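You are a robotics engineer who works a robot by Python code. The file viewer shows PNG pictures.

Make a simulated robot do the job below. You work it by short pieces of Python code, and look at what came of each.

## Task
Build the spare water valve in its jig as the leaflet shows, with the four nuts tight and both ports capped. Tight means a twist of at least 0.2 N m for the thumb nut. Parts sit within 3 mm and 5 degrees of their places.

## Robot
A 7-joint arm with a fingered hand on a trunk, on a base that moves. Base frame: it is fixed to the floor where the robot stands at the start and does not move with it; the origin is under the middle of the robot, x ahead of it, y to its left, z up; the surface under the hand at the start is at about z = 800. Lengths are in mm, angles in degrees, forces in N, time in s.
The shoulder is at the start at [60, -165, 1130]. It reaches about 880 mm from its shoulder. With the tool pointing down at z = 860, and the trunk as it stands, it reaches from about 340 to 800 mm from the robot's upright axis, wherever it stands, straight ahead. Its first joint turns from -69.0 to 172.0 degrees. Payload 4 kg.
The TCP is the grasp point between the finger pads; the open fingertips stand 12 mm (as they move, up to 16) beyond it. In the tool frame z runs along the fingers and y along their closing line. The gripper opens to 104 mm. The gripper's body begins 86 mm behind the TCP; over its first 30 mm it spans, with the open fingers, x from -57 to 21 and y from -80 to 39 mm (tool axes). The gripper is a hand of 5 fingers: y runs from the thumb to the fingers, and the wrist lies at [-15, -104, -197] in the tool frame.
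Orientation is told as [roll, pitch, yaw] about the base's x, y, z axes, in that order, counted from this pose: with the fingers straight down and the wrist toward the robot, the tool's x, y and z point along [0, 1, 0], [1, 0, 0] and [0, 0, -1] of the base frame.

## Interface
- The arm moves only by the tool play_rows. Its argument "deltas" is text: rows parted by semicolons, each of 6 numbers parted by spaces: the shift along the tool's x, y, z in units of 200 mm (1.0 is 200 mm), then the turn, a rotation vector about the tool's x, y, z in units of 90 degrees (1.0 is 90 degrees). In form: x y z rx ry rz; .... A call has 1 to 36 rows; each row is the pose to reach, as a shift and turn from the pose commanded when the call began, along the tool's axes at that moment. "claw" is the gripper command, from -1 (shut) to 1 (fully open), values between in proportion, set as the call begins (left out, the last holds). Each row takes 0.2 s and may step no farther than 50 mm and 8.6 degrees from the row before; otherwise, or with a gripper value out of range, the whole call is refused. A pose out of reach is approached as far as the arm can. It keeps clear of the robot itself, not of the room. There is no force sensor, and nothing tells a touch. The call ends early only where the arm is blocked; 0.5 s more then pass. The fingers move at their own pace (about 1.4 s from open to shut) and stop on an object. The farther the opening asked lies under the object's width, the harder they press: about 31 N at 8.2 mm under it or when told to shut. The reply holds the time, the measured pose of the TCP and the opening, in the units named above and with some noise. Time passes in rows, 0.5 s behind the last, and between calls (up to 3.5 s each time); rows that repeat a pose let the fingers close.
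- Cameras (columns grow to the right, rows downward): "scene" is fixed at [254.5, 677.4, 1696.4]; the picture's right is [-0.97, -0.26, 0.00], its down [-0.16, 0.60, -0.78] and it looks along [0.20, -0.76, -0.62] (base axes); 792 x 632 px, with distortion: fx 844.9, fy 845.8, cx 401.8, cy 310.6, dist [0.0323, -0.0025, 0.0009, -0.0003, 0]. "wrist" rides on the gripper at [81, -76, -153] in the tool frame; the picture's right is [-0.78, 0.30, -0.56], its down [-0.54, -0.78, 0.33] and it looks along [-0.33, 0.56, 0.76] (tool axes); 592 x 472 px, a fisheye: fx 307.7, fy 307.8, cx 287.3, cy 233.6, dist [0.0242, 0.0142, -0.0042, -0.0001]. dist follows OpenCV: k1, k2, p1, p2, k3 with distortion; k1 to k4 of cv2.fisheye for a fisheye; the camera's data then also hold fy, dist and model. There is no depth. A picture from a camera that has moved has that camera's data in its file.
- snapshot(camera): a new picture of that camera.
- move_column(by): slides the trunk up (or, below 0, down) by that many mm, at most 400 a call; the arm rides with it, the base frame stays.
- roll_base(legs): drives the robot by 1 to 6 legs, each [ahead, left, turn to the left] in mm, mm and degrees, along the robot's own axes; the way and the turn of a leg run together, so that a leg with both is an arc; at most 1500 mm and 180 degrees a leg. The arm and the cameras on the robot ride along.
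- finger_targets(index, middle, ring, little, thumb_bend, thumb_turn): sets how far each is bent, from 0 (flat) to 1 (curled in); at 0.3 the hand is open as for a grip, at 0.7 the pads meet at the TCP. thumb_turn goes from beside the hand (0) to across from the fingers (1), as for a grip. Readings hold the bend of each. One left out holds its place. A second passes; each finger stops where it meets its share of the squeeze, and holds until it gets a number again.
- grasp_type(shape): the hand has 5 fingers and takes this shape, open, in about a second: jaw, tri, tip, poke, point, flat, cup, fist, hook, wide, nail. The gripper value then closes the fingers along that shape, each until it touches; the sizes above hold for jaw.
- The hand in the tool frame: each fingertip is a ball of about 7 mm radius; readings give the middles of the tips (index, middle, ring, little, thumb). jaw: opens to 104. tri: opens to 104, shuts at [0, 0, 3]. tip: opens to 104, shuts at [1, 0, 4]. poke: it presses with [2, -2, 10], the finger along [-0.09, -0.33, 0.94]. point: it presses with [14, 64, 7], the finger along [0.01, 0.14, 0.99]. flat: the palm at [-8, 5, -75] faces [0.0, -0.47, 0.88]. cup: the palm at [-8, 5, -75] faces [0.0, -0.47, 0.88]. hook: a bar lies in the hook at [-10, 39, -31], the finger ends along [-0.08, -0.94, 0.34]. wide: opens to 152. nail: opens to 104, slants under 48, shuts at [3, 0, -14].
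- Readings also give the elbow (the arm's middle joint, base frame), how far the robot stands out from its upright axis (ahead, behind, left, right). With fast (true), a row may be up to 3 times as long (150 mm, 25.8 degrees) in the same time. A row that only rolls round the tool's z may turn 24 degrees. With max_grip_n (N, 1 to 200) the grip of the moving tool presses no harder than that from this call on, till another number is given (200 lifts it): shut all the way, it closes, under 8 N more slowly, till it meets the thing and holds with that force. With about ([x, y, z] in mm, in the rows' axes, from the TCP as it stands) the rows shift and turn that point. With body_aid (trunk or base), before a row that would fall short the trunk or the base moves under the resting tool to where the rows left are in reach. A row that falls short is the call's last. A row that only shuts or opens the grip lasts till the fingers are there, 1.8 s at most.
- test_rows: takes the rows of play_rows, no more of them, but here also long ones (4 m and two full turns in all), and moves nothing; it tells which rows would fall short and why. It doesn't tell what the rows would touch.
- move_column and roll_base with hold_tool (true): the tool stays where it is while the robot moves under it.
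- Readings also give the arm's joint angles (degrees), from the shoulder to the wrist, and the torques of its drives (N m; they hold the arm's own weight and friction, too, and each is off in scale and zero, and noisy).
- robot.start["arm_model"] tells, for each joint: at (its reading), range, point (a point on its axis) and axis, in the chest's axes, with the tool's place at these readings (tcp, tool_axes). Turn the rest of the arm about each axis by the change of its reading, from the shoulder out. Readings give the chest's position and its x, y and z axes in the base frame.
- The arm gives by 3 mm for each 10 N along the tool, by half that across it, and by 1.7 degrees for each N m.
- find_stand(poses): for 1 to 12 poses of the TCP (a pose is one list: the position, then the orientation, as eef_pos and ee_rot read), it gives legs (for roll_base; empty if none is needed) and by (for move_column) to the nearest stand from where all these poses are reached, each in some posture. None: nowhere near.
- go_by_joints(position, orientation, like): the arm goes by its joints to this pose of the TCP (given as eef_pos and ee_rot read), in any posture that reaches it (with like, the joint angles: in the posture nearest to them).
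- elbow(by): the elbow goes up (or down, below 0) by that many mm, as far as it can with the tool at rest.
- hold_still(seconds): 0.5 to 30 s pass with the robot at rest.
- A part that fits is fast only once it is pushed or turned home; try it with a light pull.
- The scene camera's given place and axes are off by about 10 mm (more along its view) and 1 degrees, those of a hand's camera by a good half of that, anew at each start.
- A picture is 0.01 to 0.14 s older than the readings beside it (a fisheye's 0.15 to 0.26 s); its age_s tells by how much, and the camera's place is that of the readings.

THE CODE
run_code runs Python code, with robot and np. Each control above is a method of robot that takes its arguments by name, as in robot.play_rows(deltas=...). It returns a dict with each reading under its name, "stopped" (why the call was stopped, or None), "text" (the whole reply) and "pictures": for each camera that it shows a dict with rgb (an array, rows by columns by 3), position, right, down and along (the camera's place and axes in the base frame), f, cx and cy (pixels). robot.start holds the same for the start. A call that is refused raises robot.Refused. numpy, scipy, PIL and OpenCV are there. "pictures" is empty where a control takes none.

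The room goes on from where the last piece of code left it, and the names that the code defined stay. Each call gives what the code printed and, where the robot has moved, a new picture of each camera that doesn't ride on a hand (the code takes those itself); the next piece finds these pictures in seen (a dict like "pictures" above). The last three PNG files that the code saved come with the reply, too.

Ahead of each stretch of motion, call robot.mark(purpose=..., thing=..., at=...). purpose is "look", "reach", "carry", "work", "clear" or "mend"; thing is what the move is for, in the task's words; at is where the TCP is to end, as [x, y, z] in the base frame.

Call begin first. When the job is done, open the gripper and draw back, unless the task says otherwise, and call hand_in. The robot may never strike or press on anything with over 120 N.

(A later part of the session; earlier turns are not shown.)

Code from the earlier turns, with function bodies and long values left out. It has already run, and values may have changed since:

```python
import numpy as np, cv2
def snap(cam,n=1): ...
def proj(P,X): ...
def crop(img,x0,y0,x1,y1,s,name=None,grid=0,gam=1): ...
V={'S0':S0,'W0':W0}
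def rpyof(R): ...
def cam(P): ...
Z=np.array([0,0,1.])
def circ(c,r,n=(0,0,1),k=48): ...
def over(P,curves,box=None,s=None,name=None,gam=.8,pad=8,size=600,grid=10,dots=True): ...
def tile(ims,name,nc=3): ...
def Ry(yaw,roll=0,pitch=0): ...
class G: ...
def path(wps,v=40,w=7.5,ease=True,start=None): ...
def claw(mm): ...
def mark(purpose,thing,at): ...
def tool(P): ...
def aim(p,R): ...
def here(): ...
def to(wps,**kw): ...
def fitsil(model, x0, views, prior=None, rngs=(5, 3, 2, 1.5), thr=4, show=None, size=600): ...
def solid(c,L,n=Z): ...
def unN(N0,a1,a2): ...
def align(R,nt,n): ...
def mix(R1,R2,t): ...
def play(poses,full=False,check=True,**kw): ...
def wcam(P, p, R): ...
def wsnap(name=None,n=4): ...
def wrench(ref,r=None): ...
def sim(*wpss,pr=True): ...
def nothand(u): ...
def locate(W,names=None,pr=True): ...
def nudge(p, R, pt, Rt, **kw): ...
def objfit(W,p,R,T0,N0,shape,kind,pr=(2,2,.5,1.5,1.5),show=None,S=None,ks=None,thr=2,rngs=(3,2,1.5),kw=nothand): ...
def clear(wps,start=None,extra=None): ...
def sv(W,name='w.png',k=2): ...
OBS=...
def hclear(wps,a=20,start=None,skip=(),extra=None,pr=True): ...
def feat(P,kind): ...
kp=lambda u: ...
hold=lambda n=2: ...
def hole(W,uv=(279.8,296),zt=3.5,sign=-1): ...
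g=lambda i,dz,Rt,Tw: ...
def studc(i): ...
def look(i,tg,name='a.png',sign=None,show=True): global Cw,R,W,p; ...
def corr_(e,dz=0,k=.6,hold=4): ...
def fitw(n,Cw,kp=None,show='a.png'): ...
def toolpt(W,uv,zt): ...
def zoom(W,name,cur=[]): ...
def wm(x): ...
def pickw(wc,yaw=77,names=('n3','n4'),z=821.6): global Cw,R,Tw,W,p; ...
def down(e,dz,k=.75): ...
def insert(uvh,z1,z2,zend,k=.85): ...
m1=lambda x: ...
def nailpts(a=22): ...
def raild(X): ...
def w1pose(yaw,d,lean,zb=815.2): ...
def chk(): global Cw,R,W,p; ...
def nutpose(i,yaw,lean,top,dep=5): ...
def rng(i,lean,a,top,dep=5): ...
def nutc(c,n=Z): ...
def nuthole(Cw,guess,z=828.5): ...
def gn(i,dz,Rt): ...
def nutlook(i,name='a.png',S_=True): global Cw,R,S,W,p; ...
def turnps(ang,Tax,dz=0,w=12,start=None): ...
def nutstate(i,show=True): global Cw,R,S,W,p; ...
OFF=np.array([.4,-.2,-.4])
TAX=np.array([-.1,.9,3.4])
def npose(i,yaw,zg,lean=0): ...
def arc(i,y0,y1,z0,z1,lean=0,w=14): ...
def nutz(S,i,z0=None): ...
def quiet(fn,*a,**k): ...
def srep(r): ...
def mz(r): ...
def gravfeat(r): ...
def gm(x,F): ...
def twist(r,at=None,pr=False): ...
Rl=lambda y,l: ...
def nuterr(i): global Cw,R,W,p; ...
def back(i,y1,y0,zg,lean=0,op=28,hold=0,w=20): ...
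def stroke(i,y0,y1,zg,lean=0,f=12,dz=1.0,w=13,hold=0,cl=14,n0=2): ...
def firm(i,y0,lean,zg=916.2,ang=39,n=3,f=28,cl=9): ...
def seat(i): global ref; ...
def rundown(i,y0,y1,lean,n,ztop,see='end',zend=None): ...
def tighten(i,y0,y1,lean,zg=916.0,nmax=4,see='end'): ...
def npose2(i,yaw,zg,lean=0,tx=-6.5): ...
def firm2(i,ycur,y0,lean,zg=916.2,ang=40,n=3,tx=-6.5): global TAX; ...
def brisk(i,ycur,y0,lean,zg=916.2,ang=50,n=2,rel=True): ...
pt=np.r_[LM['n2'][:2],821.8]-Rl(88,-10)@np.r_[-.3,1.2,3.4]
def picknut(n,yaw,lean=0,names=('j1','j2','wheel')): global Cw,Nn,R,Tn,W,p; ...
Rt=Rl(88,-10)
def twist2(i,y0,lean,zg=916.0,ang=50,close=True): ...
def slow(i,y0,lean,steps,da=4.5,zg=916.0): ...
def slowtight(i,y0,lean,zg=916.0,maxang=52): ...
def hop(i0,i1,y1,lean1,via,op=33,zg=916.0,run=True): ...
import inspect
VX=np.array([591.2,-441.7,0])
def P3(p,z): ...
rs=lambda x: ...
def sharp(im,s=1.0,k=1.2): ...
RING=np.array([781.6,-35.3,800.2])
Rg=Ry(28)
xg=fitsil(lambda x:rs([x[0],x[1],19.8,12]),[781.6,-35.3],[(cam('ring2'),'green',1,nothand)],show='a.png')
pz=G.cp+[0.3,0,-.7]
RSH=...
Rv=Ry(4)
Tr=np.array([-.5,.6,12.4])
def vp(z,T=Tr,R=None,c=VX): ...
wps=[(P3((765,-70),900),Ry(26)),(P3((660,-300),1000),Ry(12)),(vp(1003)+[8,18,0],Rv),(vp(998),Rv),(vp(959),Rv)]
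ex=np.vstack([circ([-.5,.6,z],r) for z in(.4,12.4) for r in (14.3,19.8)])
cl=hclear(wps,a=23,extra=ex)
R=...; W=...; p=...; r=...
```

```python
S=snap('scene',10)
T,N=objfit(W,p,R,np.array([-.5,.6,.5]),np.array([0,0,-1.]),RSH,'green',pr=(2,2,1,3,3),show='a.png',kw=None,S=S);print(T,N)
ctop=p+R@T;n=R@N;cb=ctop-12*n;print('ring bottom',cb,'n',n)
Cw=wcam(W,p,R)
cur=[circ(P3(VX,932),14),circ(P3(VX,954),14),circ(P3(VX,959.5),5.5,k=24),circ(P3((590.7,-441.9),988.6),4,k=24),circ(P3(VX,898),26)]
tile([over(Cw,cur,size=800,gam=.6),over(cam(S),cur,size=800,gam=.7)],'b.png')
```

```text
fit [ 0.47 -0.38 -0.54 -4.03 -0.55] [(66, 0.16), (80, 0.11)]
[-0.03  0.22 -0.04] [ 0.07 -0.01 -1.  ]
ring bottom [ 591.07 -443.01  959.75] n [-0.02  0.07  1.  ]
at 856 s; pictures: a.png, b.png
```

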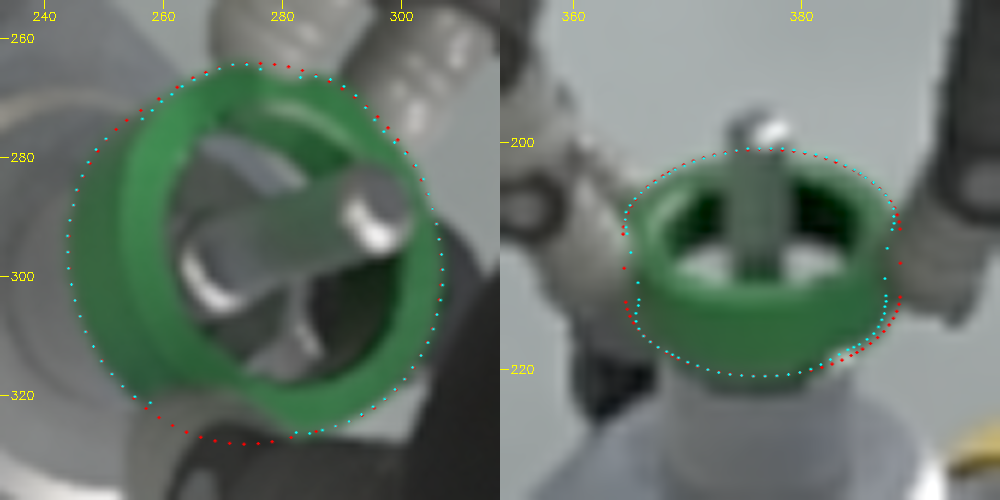

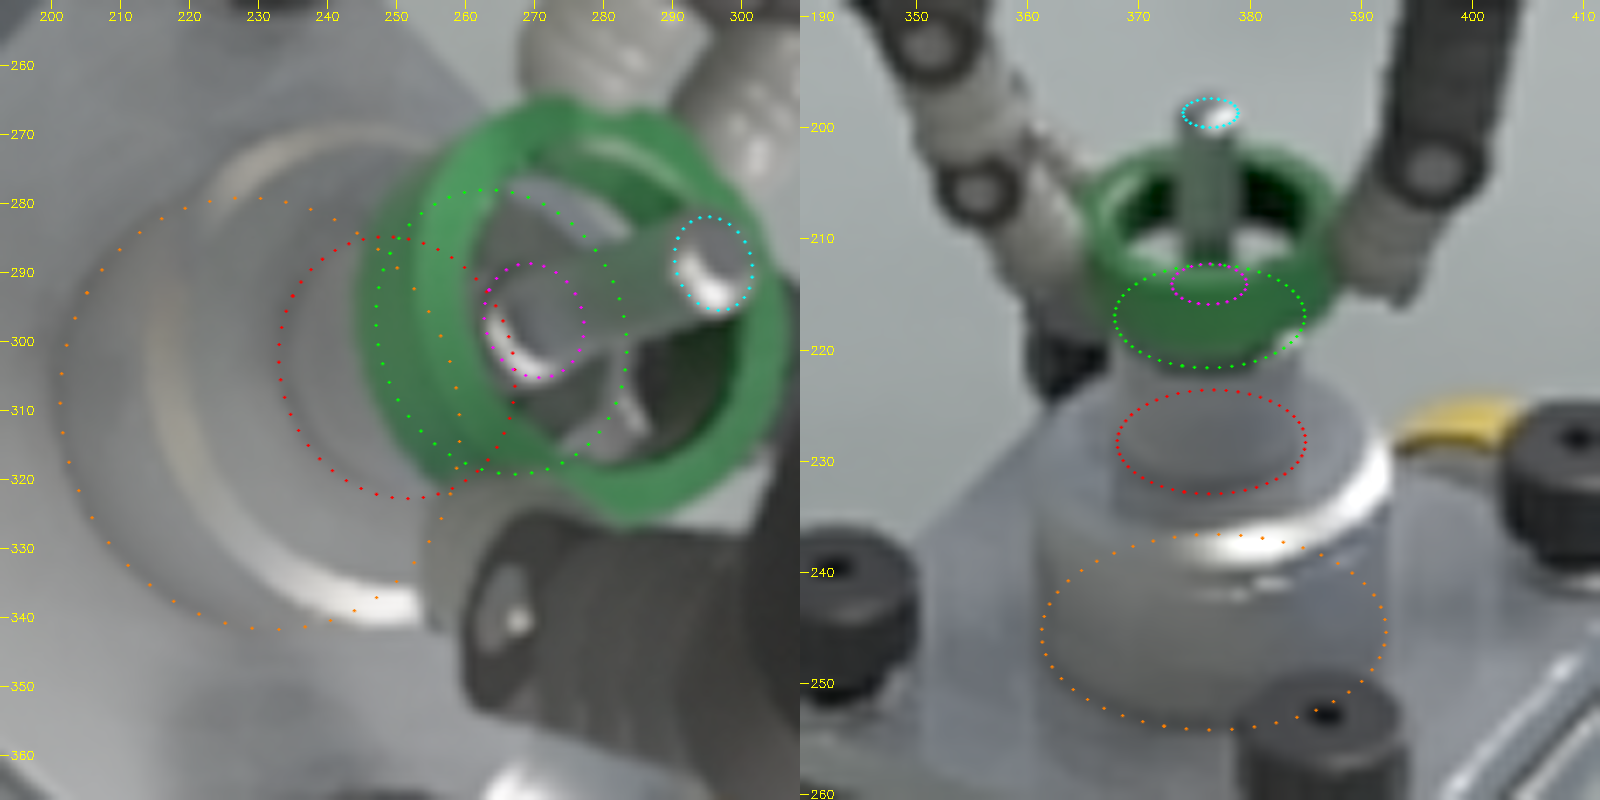

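```python
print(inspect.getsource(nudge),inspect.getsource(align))
VX=np.array([591.1,-441.75,0])
Tb=T-12*N
Rt=mix(np.eye(3),align(n,Z),.8)@R
pt=P3(VX,955.6)-Rt@Tb
print(pt-p,rpyof(Rt))
cp1=G.cp+(pt-p)*[.8,.8,1];cR1=Rt@R.T@G.cR
r=play([((G.cp+cp1)/2+[0,0,.8],mix(G.cR,cR1,.6)),(cp1,cR1)]+[(cp1,cR1)]*3,full=True)
W=wsnap('ring6',6);p,R=locate(W,['j1','j2','j4','wheel']);S=snap('scene',8)
T,N=objfit(W,p,R,T,np.array([0,0,-1.]),RSH,'green',pr=(2,2,1,4,4),show='a.png',kw=None,S=S);print(T,N)
ctop=p+R@T;n=R@N;cb=ctop-12*n;print('ring bottom',cb,'n',n)
```

```text
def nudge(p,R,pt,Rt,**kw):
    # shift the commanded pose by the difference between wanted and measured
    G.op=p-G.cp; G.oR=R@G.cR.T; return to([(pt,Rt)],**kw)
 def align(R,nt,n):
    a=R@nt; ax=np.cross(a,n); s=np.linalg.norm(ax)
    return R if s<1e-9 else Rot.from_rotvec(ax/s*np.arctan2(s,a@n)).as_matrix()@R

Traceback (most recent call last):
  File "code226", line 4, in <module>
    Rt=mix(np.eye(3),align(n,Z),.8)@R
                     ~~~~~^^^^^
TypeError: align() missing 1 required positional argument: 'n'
at 856 s; pictures: none, as the robot has not moved
```

```python
Tb=T-12*N
Rt=mix(R,align(R,N,Z),.8)
pt=P3(VX,955.6)-Rt@Tb
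print(pt-p,rpyof(Rt))
cp1=G.cp+(pt-p)*[.8,.8,1];cR1=Rt@R.T@G.cR
r=play([((G.cp+cp1)/2+[0,0,.8],mix(G.cR,cR1,.6)),(cp1,cR1)]+[(cp1,cR1)]*3,full=True)
W=wsnap('ring6',6);p,R=locate(W,['j1','j2','j4','wheel']);S=snap('scene',8)
T,N=objfit(W,p,R,T,np.array([0,0,-1.]),RSH,'green',pr=(2,2,1,4,4),show='a.png',kw=None,S=S);print(T,N)
ctop=p+R@T;n=R@N;cb=ctop-12*n;print('ring bottom',cb,'n',n)
```

```text
[ 0.18  0.62 -4.12] [3.25 0.42 4.28]
t 856.7 pos [590.2, -442.0, 968.1] rot [3.1, 0.5, 4.1] w 33.9 | meas-cmd [-0.1 -1.5  0.4] [ 0.  -0.   0.1] | q [67, 67, -75, 107, 65, -53, 30] 
   tips [[9.5, 22.8, 3.7], [-9.5, 23.7, 4.3], [-26.3, -3.1, -64.9], [-36.6, -5.1, -70.3], [-0.4, -24.0, 2.3]] bend [0.58, 0.57, 1.0, 1.0, 0.56, 1.0] tq [12.27, 5.69, 8.04, 1.36, -0.31, 0.61, 0.02]
  locate ['j1', 'j2', 'j4', 'wheel'] [ 0.51 -0.52  0.14 -0.03 -0.03  0.01] res 0.39
  fit [-0.03 -0.07  0.03 -4.09 -0.8 ] [(63, 0.15), (76, 0.19)]
[-0.06  0.15 -0.01] [ 0.07 -0.01 -1.  ]
ring bottom [ 590.88 -442.38  956.04] n [-0.01  0.02  1.  ]
at 857 s; pictures: scene, a.png
```

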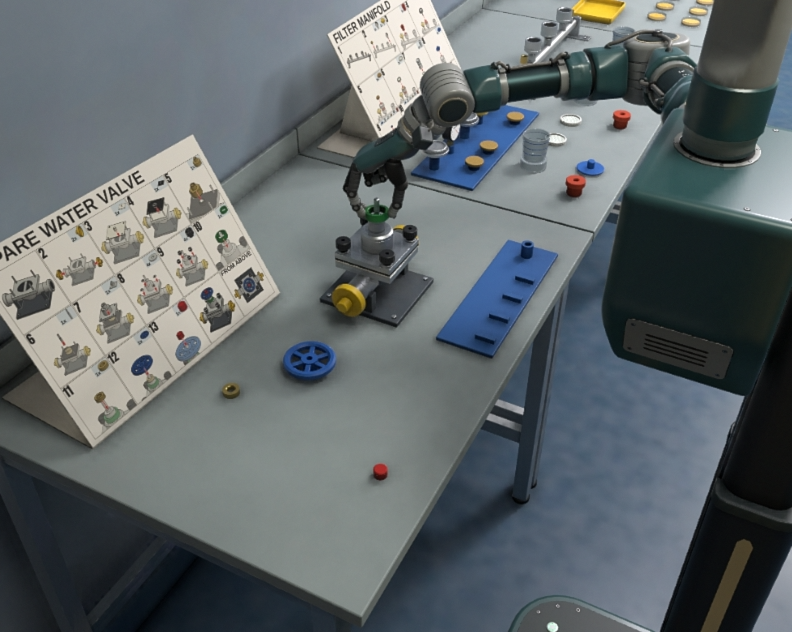

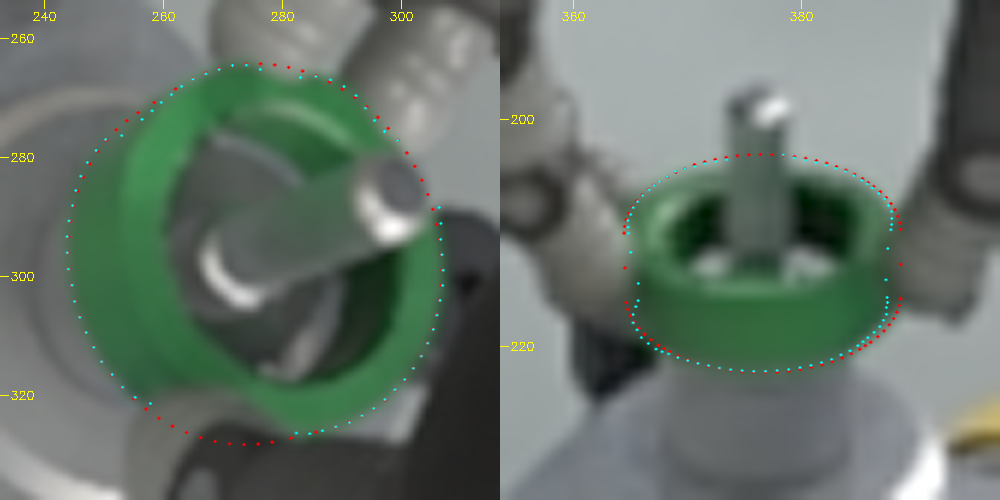

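```python
ref=dict(G.r)
c0=G.cp+[.15,.55,0]
r=play([(c0+[0,0,-d],G.cR) for d in (1.5,3.5,6,8.5,11,11,11)],full=True,check=False)
W=wsnap('ring7',4);p,R=locate(W,['j1','j2','j4','wheel']);S=snap('scene',6)
T,N=objfit(W,p,R,T,np.array([0,0,-1.]),RSH,'green',pr=(2,2,2,4,4),show='a.png',kw=None,S=S);print(T,N)
ctop=p+R@T;n=R@N;cb=ctop-12*n;print('ring bottom',cb,'n',n,wrench(ref))
```

```text
t 858.2 pos [590.5, -441.7, 954.9] rot [3.1, 0.5, 4.1] w 33.9 | meas-cmd [ 0.  -1.7 -1.8] [ 0.  -0.   0.1] | q [69, 67, -79, 107, 64, -51, 31] 
   tips [[9.5, 22.8, 3.7], [-9.5, 23.7, 4.3], [-26.3, -3.1, -64.9], [-37.5, -5.5, -71.4], [-0.4, -24.0, 2.3]] bend [0.58, 0.57, 1.0, 1.0, 0.56, 1.0] tq [11.97, 4.38, 8.28, 1.25, -0.29, 0.48, -0.03]
  locate ['j1', 'j2', 'j4', 'wheel'] [ 0.12 -0.23  0.04 -0.01 -0.01  0.01] res 0.38
  fit [ 0.32 -0.18 -0.58 -3.56 -0.95] [(62, 0.16), (74, 0.14)]
[ 0.26 -0.03 -0.59] [ 0.06 -0.02 -1.  ]
ring bottom [ 590.49 -441.57  943.75] n [-0.01  0.01  1.  ] (array([-0. ,  0.2, -0.6]), array([-0.04,  0.04,  0.03]))
at 858 s; pictures: scene, a.png
```

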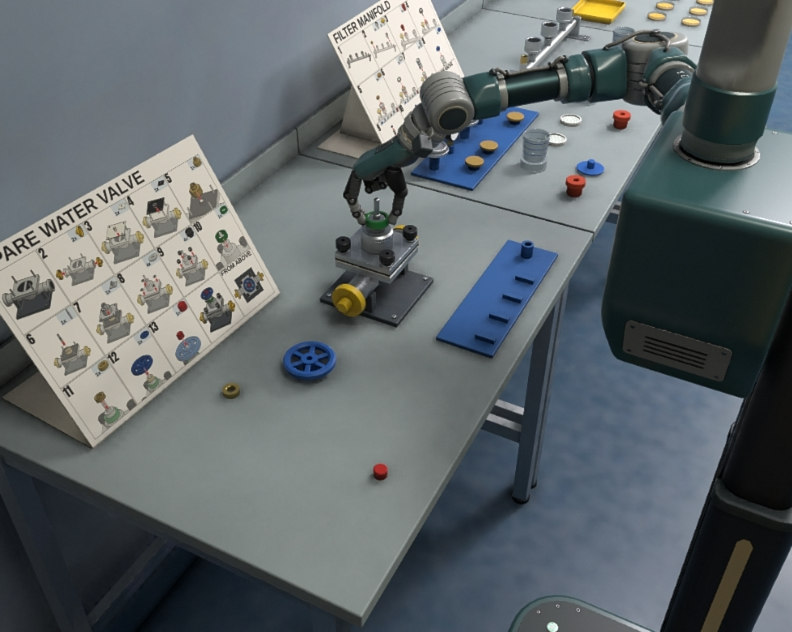

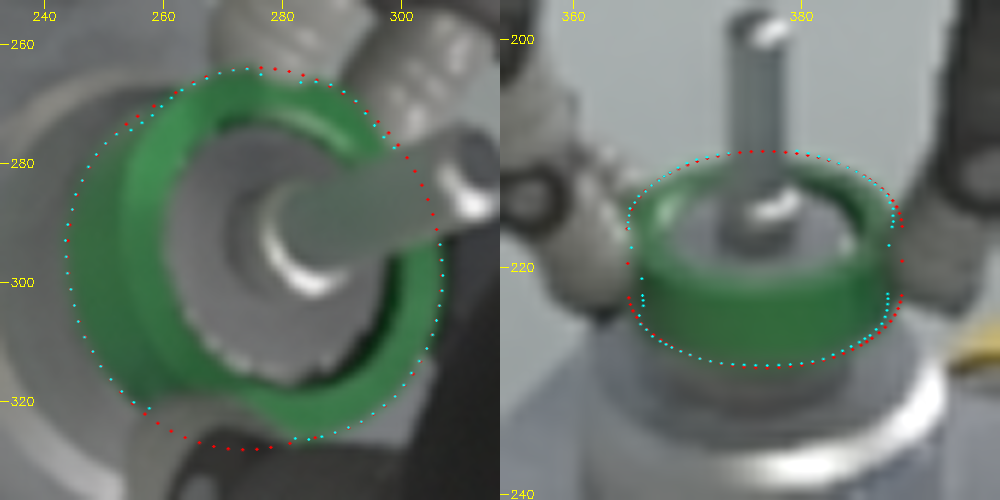

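```python
c0=G.cp+[.3,0,0]
r=play([(c0+[0,0,-d],G.cR) for d in (3,6.5,10,12.5,14,15,15,15)],full=True,check=False)
W=wsnap('ring8',4);p,R=locate(W,['j1','j2','j4','wheel']);S=snap('scene',6)
T,N=objfit(W,p,R,T,np.array([0,0,-1.]),RSH,'green',pr=(2,2,2,4,4),show='a.png',kw=None,S=S);print(T,N)
ctop=p+R@T;n=R@N;cb=ctop-12*n;print('ring bottom',cb,'n',n,wrench(ref))
```

```text
t 860.3 pos [592.8, -440.2, 944.6] rot [3.0, 0.4, 4.3] w 33.6 | meas-cmd [ 2.  -0.2  2.9] [-0.1 -0.1  0.3] | q [68, 66, -79, 106, 63, -49, 31] 
   tips [[8.5, 21.9, 3.5], [-9.1, 22.5, 2.6], [-24.8, -6.9, -61.8], [-37.5, -7.5, -66.0], [-0.4, -24.0, 2.3]] bend [0.58, 0.59, 0.99, 0.99, 0.56, 1.0] tq [10.22, 4.97, 6.35, 0.32, -0.31, 0.06, -0.1]
  locate ['j1', 'j2', 'j4', 'wheel'] [ 0.83 -0.33 -0.26 -0.02 -0.04 -0.06] res 0.38
  fit [ 0.04 -0.83 -0.57 -7.77 -1.93] [(48, 0.18), (50, 0.2)]
[ 0.3  -0.86 -1.16] [ 0.14 -0.03 -0.99]
ring bottom [ 591.85 -441.01  932.82] n [-0.03  0.08  1.  ] (array([ 0.4, -0.6, -4.9]), array([-0.  ,  0.04,  0.05]))
at 860 s; pictures: scene, a.png
```

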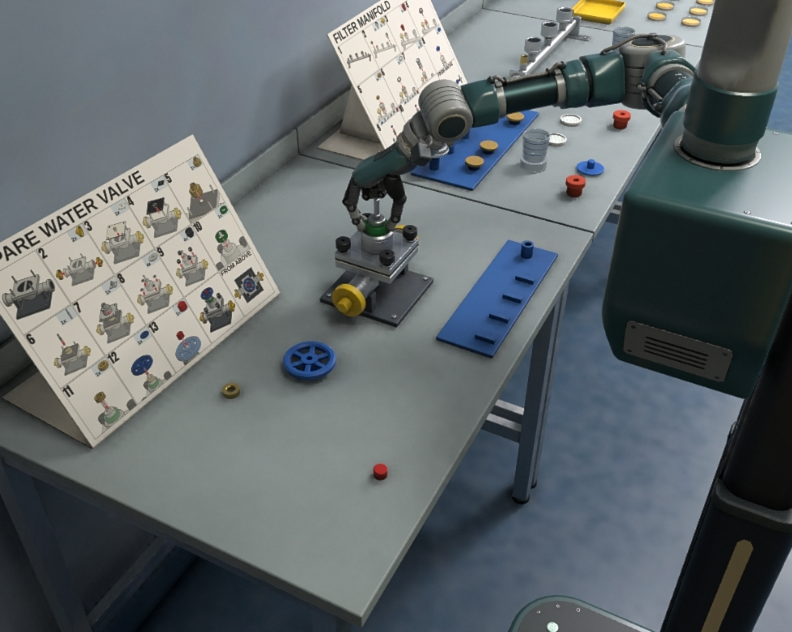

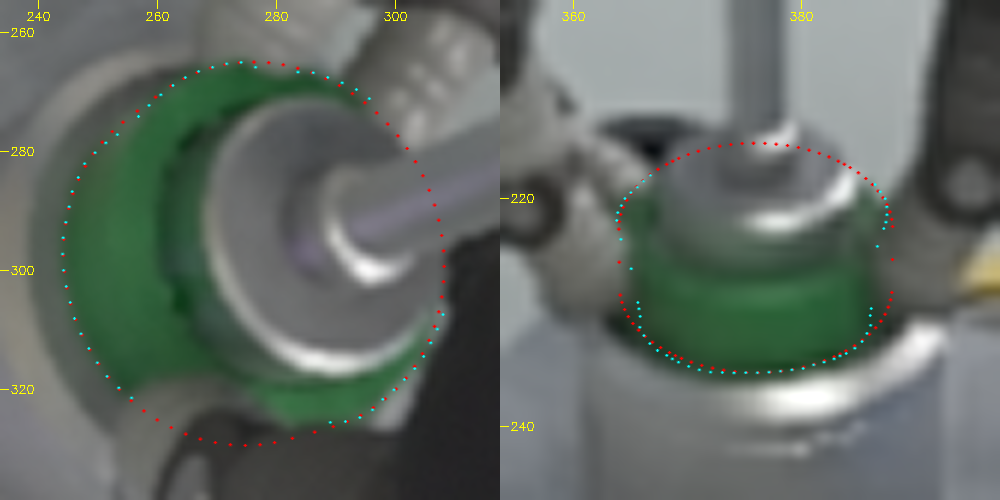

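```python
mark('clear','green ring',G.cp+[0,0,20])
c0=G.cp.copy()
r=play([(c0+[0,0,d],G.cR) for d in (2.5,4,5,9,16,22,22,22)],full=True,check=False,claw=claw(44))
W=wsnap('ring9',6);p,R=locate(W,['j1','j2','j4','wheel']);S=snap('scene',10);Cw=wcam(W,p,R)
x=fitsil(lambda x:[solid([x[0],x[1],x[2]],RSH,unN(Z,x[3],x[4]))],[591.1,-441.75,943,0,0],[(Cw,'green',1,None),(cam(S),'green',.5,None)],prior=[.5,.5,3,2,2],show='a.png',rngs=(3,2,1.5),thr=3)
cur=[circ(P3(VX,930),19.8),circ(P3(VX,942),19.8),circ(P3(VX,954),14),circ(P3(VX,959.5),5.5,k=24),circ(P3((590.7,-441.9),988.6),4,k=24),circ(P3(VX,898),26)]
tile([over(Cw,cur,size=800,gam=.6),over(cam(S),cur,size=800,gam=.7)],'b.png')
```

```text
t 862.0 pos [591.7, -441.8, 961.7] rot [3.2, 0.4, 4.3] w 42.3 | meas-cmd [ 0.9 -1.8 -2. ] [ 0.1 -0.1  0.3] | q [69, 67, -78, 107, 65, -52, 31] 
   tips [[8.8, 28.7, 3.9], [-9.5, 29.2, 4.2], [-24.9, -7.0, -54.9], [-36.0, -7.5, -61.6], [0.4, -29.5, 3.3]] bend [0.53, 0.53, 0.95, 0.96, 0.54, 1.0] tq [12.76, 3.74, 8.2, 1.2, -0.29, 0.59, 0.0]
  locate ['j1', 'j2', 'j4', 'wheel'] [-0.12 -0.34 -0.14 -0.02  0.01 -0.02] res 0.29
  fit [ 591.48 -440.87  944.44   -1.86    2.5 ] [(63, 0.14), (59, 0.33)]
at 862 s; pictures: scene, a.png, b.png
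```

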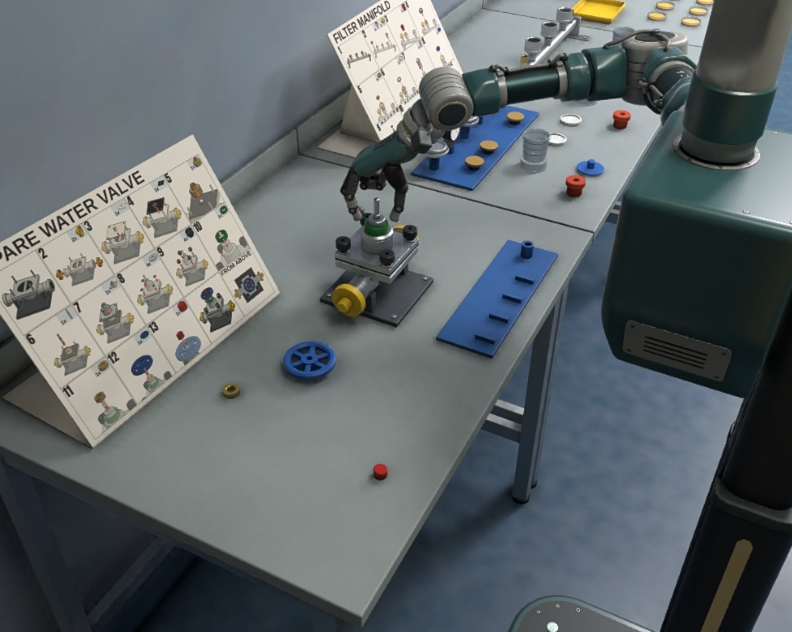

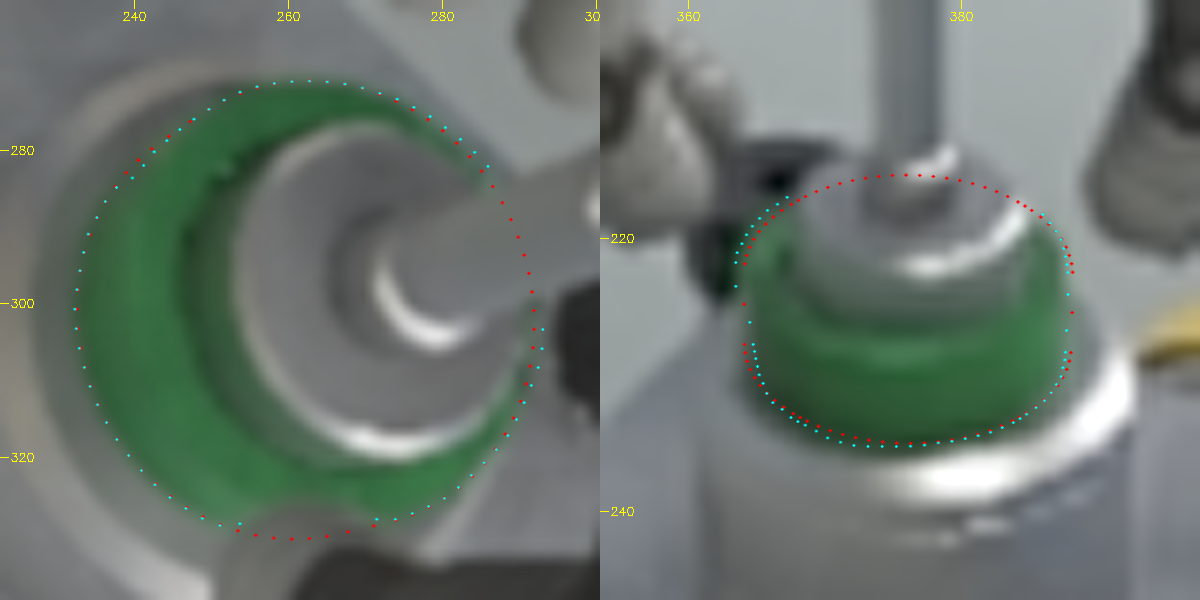

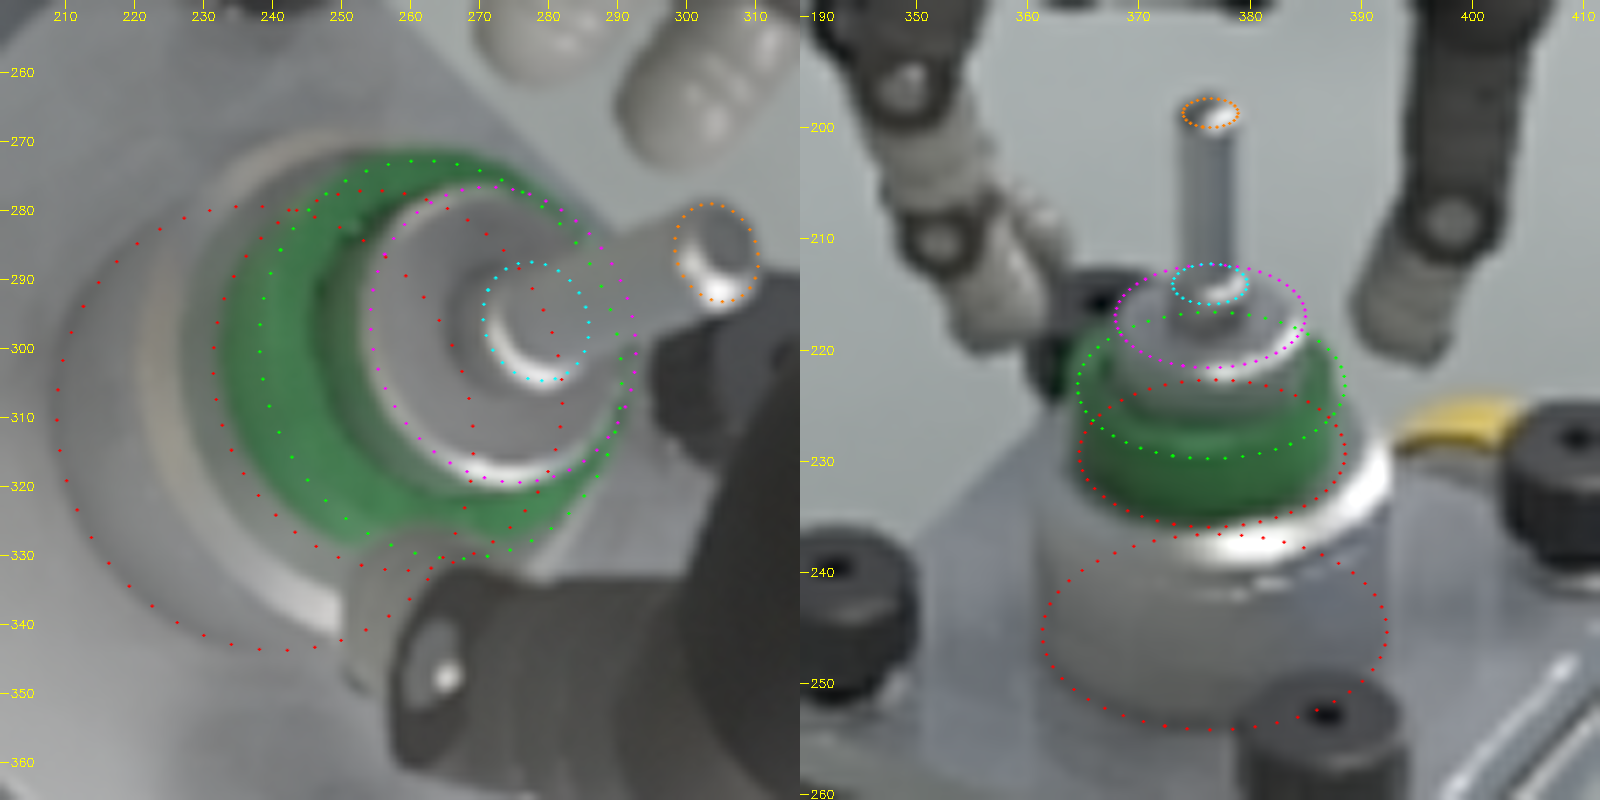

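```python
S=snap('scene',24);V['S_ring']=S
A=V['S_nuts']['rgb'];B=S['rgb']
tile([crop(sharp(A),356,205,398,247,20,gam=.8,grid=5),crop(sharp(B),356,205,398,247,20,gam=.8,grid=5)],'a.png')
for y in range(218,242): print(y,np.round(A[y,374:377].mean(0)).astype(int),np.round(B[y,374:377].mean(0)).astype(int))
Cs=cam(S)
for z,r_ in ((954,14),(944,14.3),(944,19.8),(932,14),(932,19.8),(930,19.8)):
    u=proj(Cs,circ(P3(VX,z),r_,k=200));print(z,r_,u[u[:,1].argmax()])
```

```text
218 [53 56 57] [52 54 55]
219 [63 66 69] [56 58 60]
220 [88 91 94] [72 75 77]
221 [ 94  98 100] [81 86 86]
222 [ 99 103 104] [101 109 106]
223 [79 83 84] [67 79 72]
224 [71 76 77] [52 66 58]
225 [70 74 77] [44 60 50]
226 [69 73 75] [29 50 36]
227 [66 70 72] [25 56 33]
228 [65 69 71] [39 82 48]
229 [65 68 70] [35 82 45]
230 [64 68 70] [20 62 27]
231 [61 64 66] [22 59 28]
232 [50 53 55] [22 56 28]
233 [52 54 57] [21 53 26]
234 [72 74 77] [19 47 24]
235 [74 77 79] [21 42 24]
236 [79 82 81] [51 63 51]
237 [138 141 137] [132 137 130]
238 [142 145 140] [136 139 134]
239 [116 119 116] [114 116 112]
240 [78 81 80] [81 82 80]
241 [72 75 75] [76 79 76]
954 14 [376.38 221.6 ]
944 14.3 [376.45 226.88]
944 19.8 [376.42 228.75]
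932 14 [376.53 232.94]
932 19.8 [376.51 234.92]
930 19.8 [376.52 235.94]
at 862 s; pictures: a.png
```

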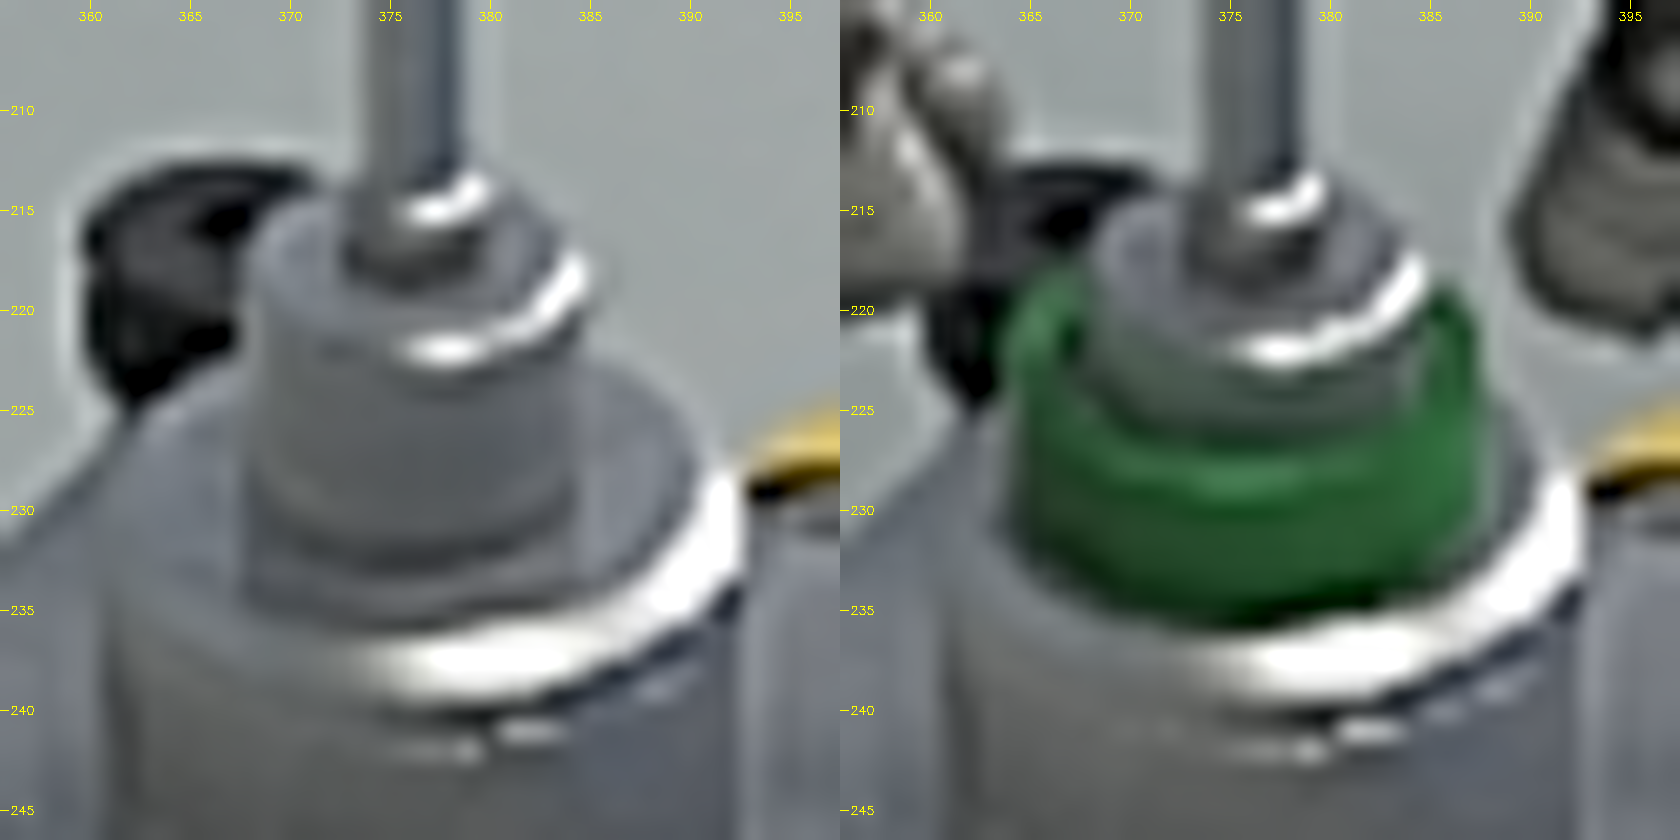

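```python
xb=fitsil(rs,[732.2,-141,12.5,9.6],[(cam('ring1'),'yellow',1,None)])
xb=fitsil(rs,[732.2,-141,12.5,9.6],[(cam('ring4'),'yellow',1,None)])
xb=fitsil(rs,[732.2,-141,12.5,9.6],[(cam('ring1'),'yellow',1,None),(cam('ring4'),'yellow',1,None),(cam('ring5'),'yellow',.7,None),(cam('S_ring'),'yellow',.7,None)],show='b.png',size=450)
for k in ('w4a','w4b','w4c','w4d','fr1','w3a','fl1','w1a','nr1'):
    r_=V[k]['r'];print(k,r_['shape'],r_['eef_pos'],r_['gripper_width'],r_['fingertips'])
tile([crop(sharp(V[k]['rgb']),215,200,395,380,4,gam=.6) for k in('w4b','w4d','fr1','nr1')],'a.png',nc=2)
```

```text
fit [ 732.37 -141.25   12.77    9.  ] [(76, 0.06)]
  fit [ 732.83 -141.39   12.63    9.56] [(72, 0.06)]
  fit [ 732.51 -141.15   12.37   10.05] [(78, 0.41), (72, 0.19), (74, 0.45), (78, 0.2)]
w4a tri [347.8, -528.5, 847.3] 31.9 [[9.1, 23.3, 4.3], [-8.8, 23.0, 3.1], [-24.5, -7.5, -55.9], [-35.8, -7.9, -61.9], [0.4, -24.7, 2.8]]
w4b tri [350.5, -532.4, 823.3] 31.9 [[9.1, 23.3, 4.3], [-8.8, 23.0, 3.1], [-24.5, -7.5, -55.9], [-35.8, -7.9, -61.9], [0.4, -24.7, 2.8]]
w4c tri [347.6, -532.6, 822.1] 15.1 [[8.2, 12.8, 3.5], [-8.5, 13.4, 4.0], [-25.4, -6.4, -60.7], [-36.5, -8.1, -67.0], [0.3, -13.0, 2.1]]
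w4d tri [346.6, -532.4, 847.3] 13.4 [[9.1, 11.9, 2.8], [-9.0, 14.0, 3.8], [-25.3, -6.5, -58.8], [-36.6, -6.0, -65.9], [0.2, -14.6, 3.4]]
fr1 tri [621.5, -491.9, 941.7] 12.5 [[9.0, 12.3, 3.9], [-9.0, 14.0, 3.8], [-24.7, -6.5, -57.3], [-36.3, -8.3, -62.6], [-0.1, -15.4, 3.2]]
w3a tri [368.9, -474.0, 845.5] 28.4 [[8.6, 23.8, 4.4], [-9.5, 23.2, 3.6], [-24.6, -6.8, -56.1], [-35.7, -7.3, -62.3], [0.4, -22.8, 3.0]]
fl1 tri [642.6, -411.9, 940.0] 11.0 [[9.2, 12.7, 3.9], [-8.8, 9.9, 3.0], [-25.0, -5.7, -62.4], [-35.9, -6.1, -68.4], [-1.2, -12.5, 2.7]]
w1a nail [395.7, -378.1, 861.0] 29.6 [[1.9, 21.6, -14.6], [-9.3, -4.2, -46.9], [-24.9, -6.2, -54.8], [-35.8, -7.8, -61.9], [1.8, -22.5, -14.6]]
nr1 nail [541.8, -474.2, 929.0] 11.7 [[2.9, 12.5, -14.4], [-8.6, -2.8, -57.9], [-25.0, -5.5, -64.1], [-36.9, -5.8, -68.7], [2.6, -15.3, -13.7]]
at 862 s; pictures: b.png, a.png
```

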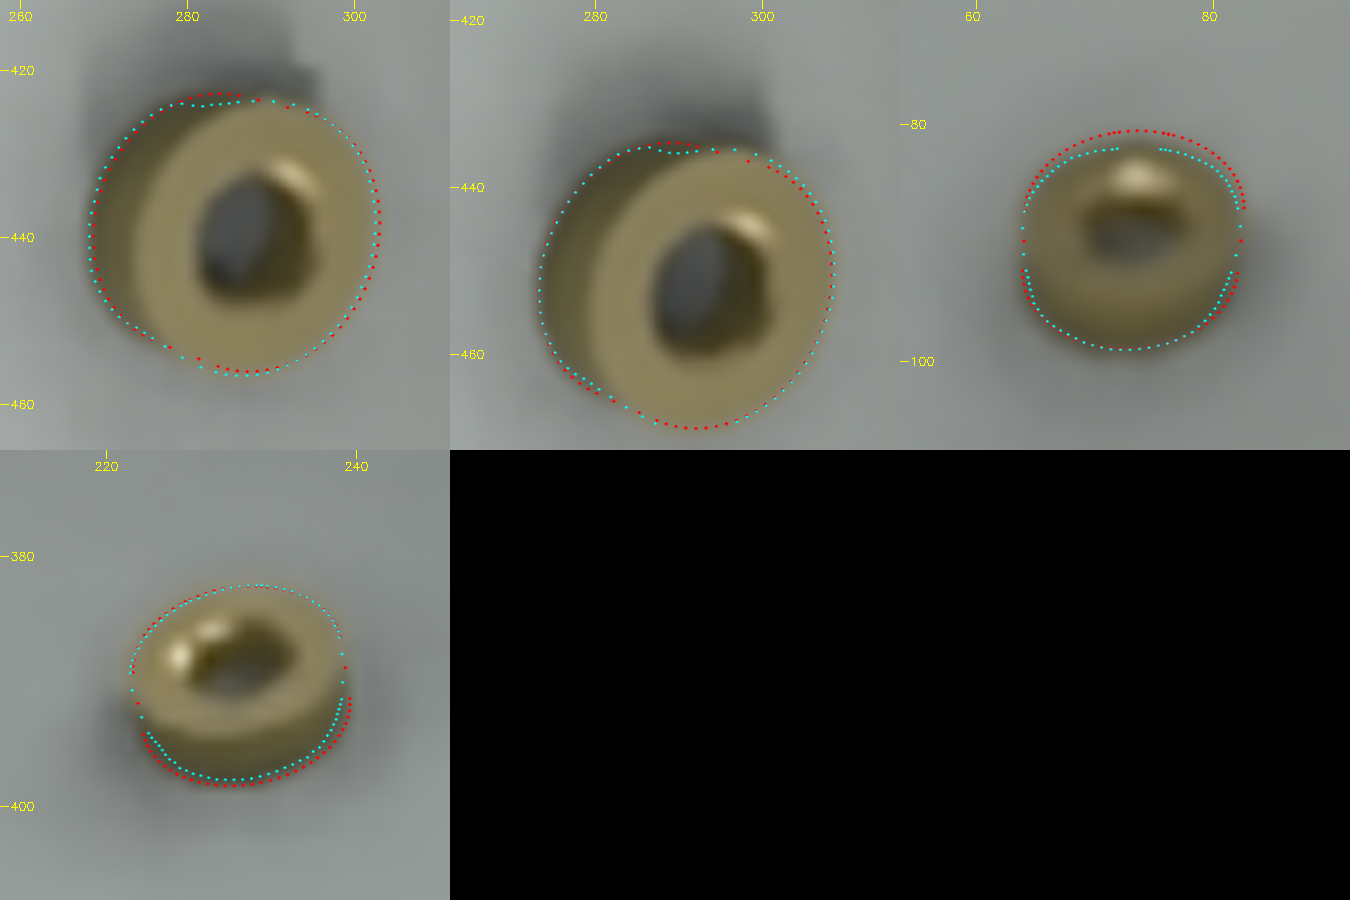

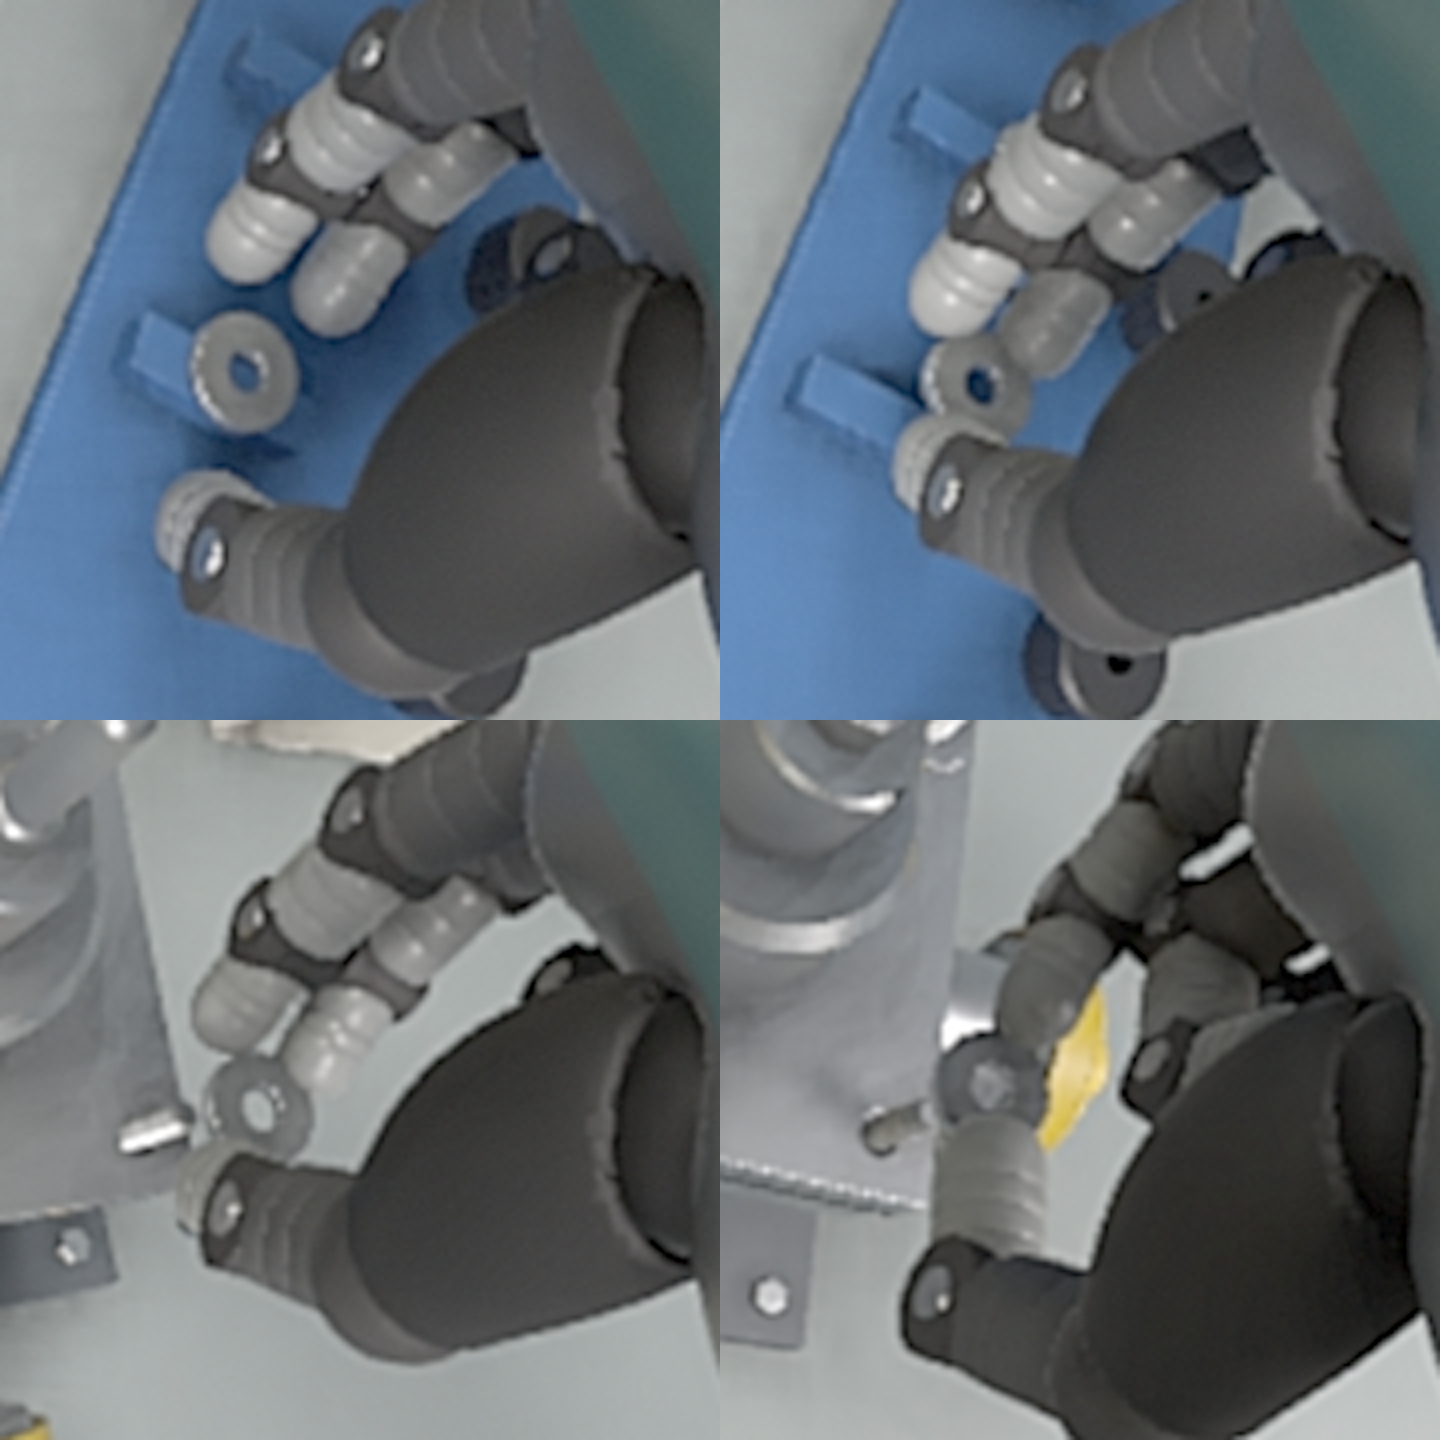

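```python
BUSH=np.array([732.5,-141.2,800.2]);OBS['ring']=(VX[:2],20,930,944.5)
G.op=OFF.copy();G.oR=np.eye(3)
c,Rc=here();Rg=Ry(22)
wps=[(c+[0,3,18],Rc),(P3((603,-400),992),Ry(6)),(P3((690,-240),930),Ry(16)),(P3(BUSH+[-2,-5,0],850),Rg),(P3(BUSH,832),Rg)]
cl=hclear(wps,a=24.5);clear(wps+[(P3(BUSH,812),Rg)]);sim(wps+[(P3(BUSH,812),Rg)])
if cl[0]>3:
    mark('reach','brass bush',P3(BUSH,812))
    ps=path([aim(*w) for w in wps],v=40,w=6);fin=path([aim(P3(BUSH,813.3),Rg)],v=10,start=ps[-1],ease=False)
    r=play(ps+fin+fin[-1:]*2,full=True,claw=claw(35),max_grip_n=20)
    W=wsnap('bush1',4);p,R=tool(W);print(p,rpyof(R))
    xg=fitsil(lambda x:rs([x[0],x[1],12.5,9.7]),BUSH[:2],[(cam('bush1'),'yellow',1,None)],show='a.png');print('bush in tool',R.T@(np.r_[xg,809.9]-p))
```

```text
clearance [(np.float64(9.3), 'neck', 'md', [591, -439, 971]), (np.float64(13.9), 'sp', 'md', [591, -439, 971]), (np.float64(14.1), 'sp2', 'md', [591, -438, 979])]
leaflet clearance [252.0, 281.0, 70.0, 108.0, 141.0, 54.0, 52.0, 241.0, 212.0]
  0      [63, 13, -86, 66, 48, -44, 31] margin j4 35  elbz 1088 sp 172 elb [403, -394, 1088]
t 865.3 pos [733.4, -142.6, 814.2] rot [0.3, -0.2, 22.2] w 34.1 | meas-cmd [ 1.3 -1.6  0.5] [ 0.4 -0.1  0.2] | q [63, 14, -85, 67, 48, -44, 30] 
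   tips [[7.8, 24.9, 3.7], [-8.6, 25.3, 4.1], [-24.9, -7.0, -54.9], [-36.0, -7.5, -61.6], [0.1, -24.3, 2.7]] bend [0.56, 0.57, 0.95, 0.96, 0.57, 1.0] tq [18.45, 0.61, 6.77, 3.35, -0.34, 0.54, 0.03]
[ 733.13 -142.35  814.14] [ 0.3  -0.21 22.23]
  fit [ 732.25 -141.94] [(75, 0.19)]
bush in tool [ 0.69 -0.68  4.24]
at 865 s; pictures: scene, a.png
```

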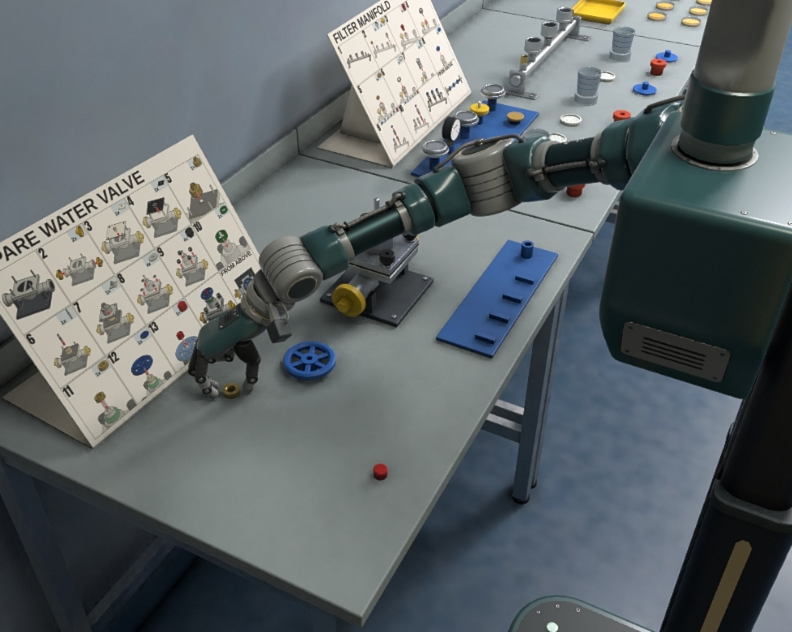

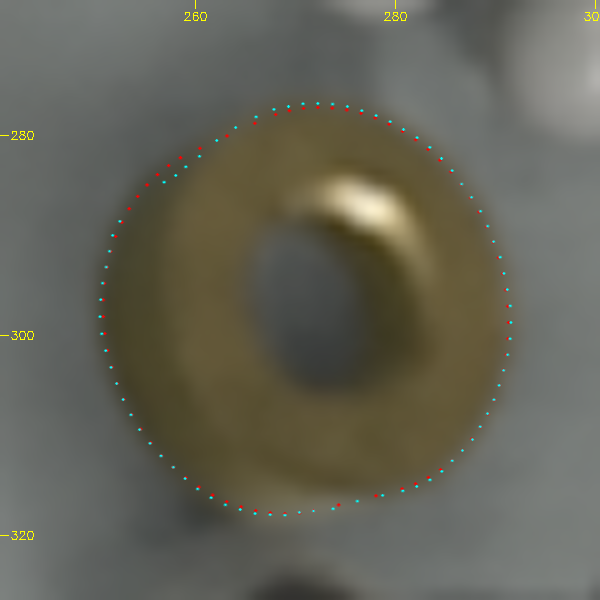

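```python
pz=G.cp+R@np.array([.5,-1.0,0])+[0,0,-3.3]
r=play([(pz,G.cR)]*2,full=True,check=False)
if r['eef_pos'][2]>812.3:
    pz=pz+[0,0,-(r['eef_pos'][2]-811.3)];r=play([(pz,G.cR)]*1,full=True,check=False)
r=play([(pz,G.cR)]*4,full=True,claw=claw(17),max_grip_n=7,check=False)
W=wsnap('bush2',3);p,R=tool(W)
BSH=[(-9.7,12.0),(-9.2,12.6),(-.5,12.6),(0,12.1)]
T,N=objfit(W,p,R,np.array([0,.5,1.5]),np.array([0,0,-1.]),BSH,'yellow',pr=(2,2,.7,1,1),show='a.png',kw=None);print(T,N,p)
```

```text
t 866.0 pos [731.7, -143.1, 812.5] rot [0.3, -0.2, 22.2] w 34.1 | meas-cmd [ 0.7 -2.2  2.1] [ 0.4 -0.1  0.2] | q [62, 14, -85, 67, 48, -44, 31] 
   tips [[7.8, 24.9, 3.7], [-8.6, 25.3, 4.1], [-24.9, -7.0, -54.9], [-36.0, -7.5, -61.6], [0.1, -24.3, 2.7]] bend [0.56, 0.57, 0.95, 0.96, 0.57, 1.0] tq [17.22, -0.69, 5.61, 2.23, -0.11, 0.23, -0.07]
t 866.5 pos [731.8, -142.6, 812.3] rot [0.3, -0.2, 22.2] w 35.6 | meas-cmd [ 0.8 -1.7  3.1] [ 0.4 -0.1  0.2] | q [62, 14, -85, 67, 48, -44, 31] 
   tips [[7.8, 24.9, 3.7], [-8.6, 25.3, 4.1], [-24.9, -7.0, -54.9], [-36.0, -7.5, -61.6], [0.1, -24.3, 2.7]] bend [0.56, 0.57, 0.95, 0.96, 0.56, 1.0] tq [15.44, -0.53, 5.43, 2.13, -0.09, 0.28, -0.01]
t 867.8 pos [731.5, -141.8, 811.4] rot [0.3, -0.1, 22.2] w 21.5 | meas-cmd [ 0.5 -0.9  2.2] [0.3 0.  0.2] | q [62, 14, -85, 67, 48, -44, 30] 
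   tips [[9.9, 13.2, 4.2], [-8.7, 14.1, 3.0], [-24.8, -7.7, -57.7], [-36.2, -7.8, -64.5], [0.1, -18.7, 2.2]] bend [0.65, 0.65, 0.97, 0.98, 0.6, 1.0] tq [15.78, -0.25, 5.69, 2.02, -0.34, 0.5, 0.03]
  fit [-0.02 -2.48  0.36 -0.2   0.28] [(68, 0.12)]
[-0.02 -1.98  1.86] [ 0.  0. -1.] [ 731.6  -141.33  811.63]
at 868 s; pictures: scene, a.png
```

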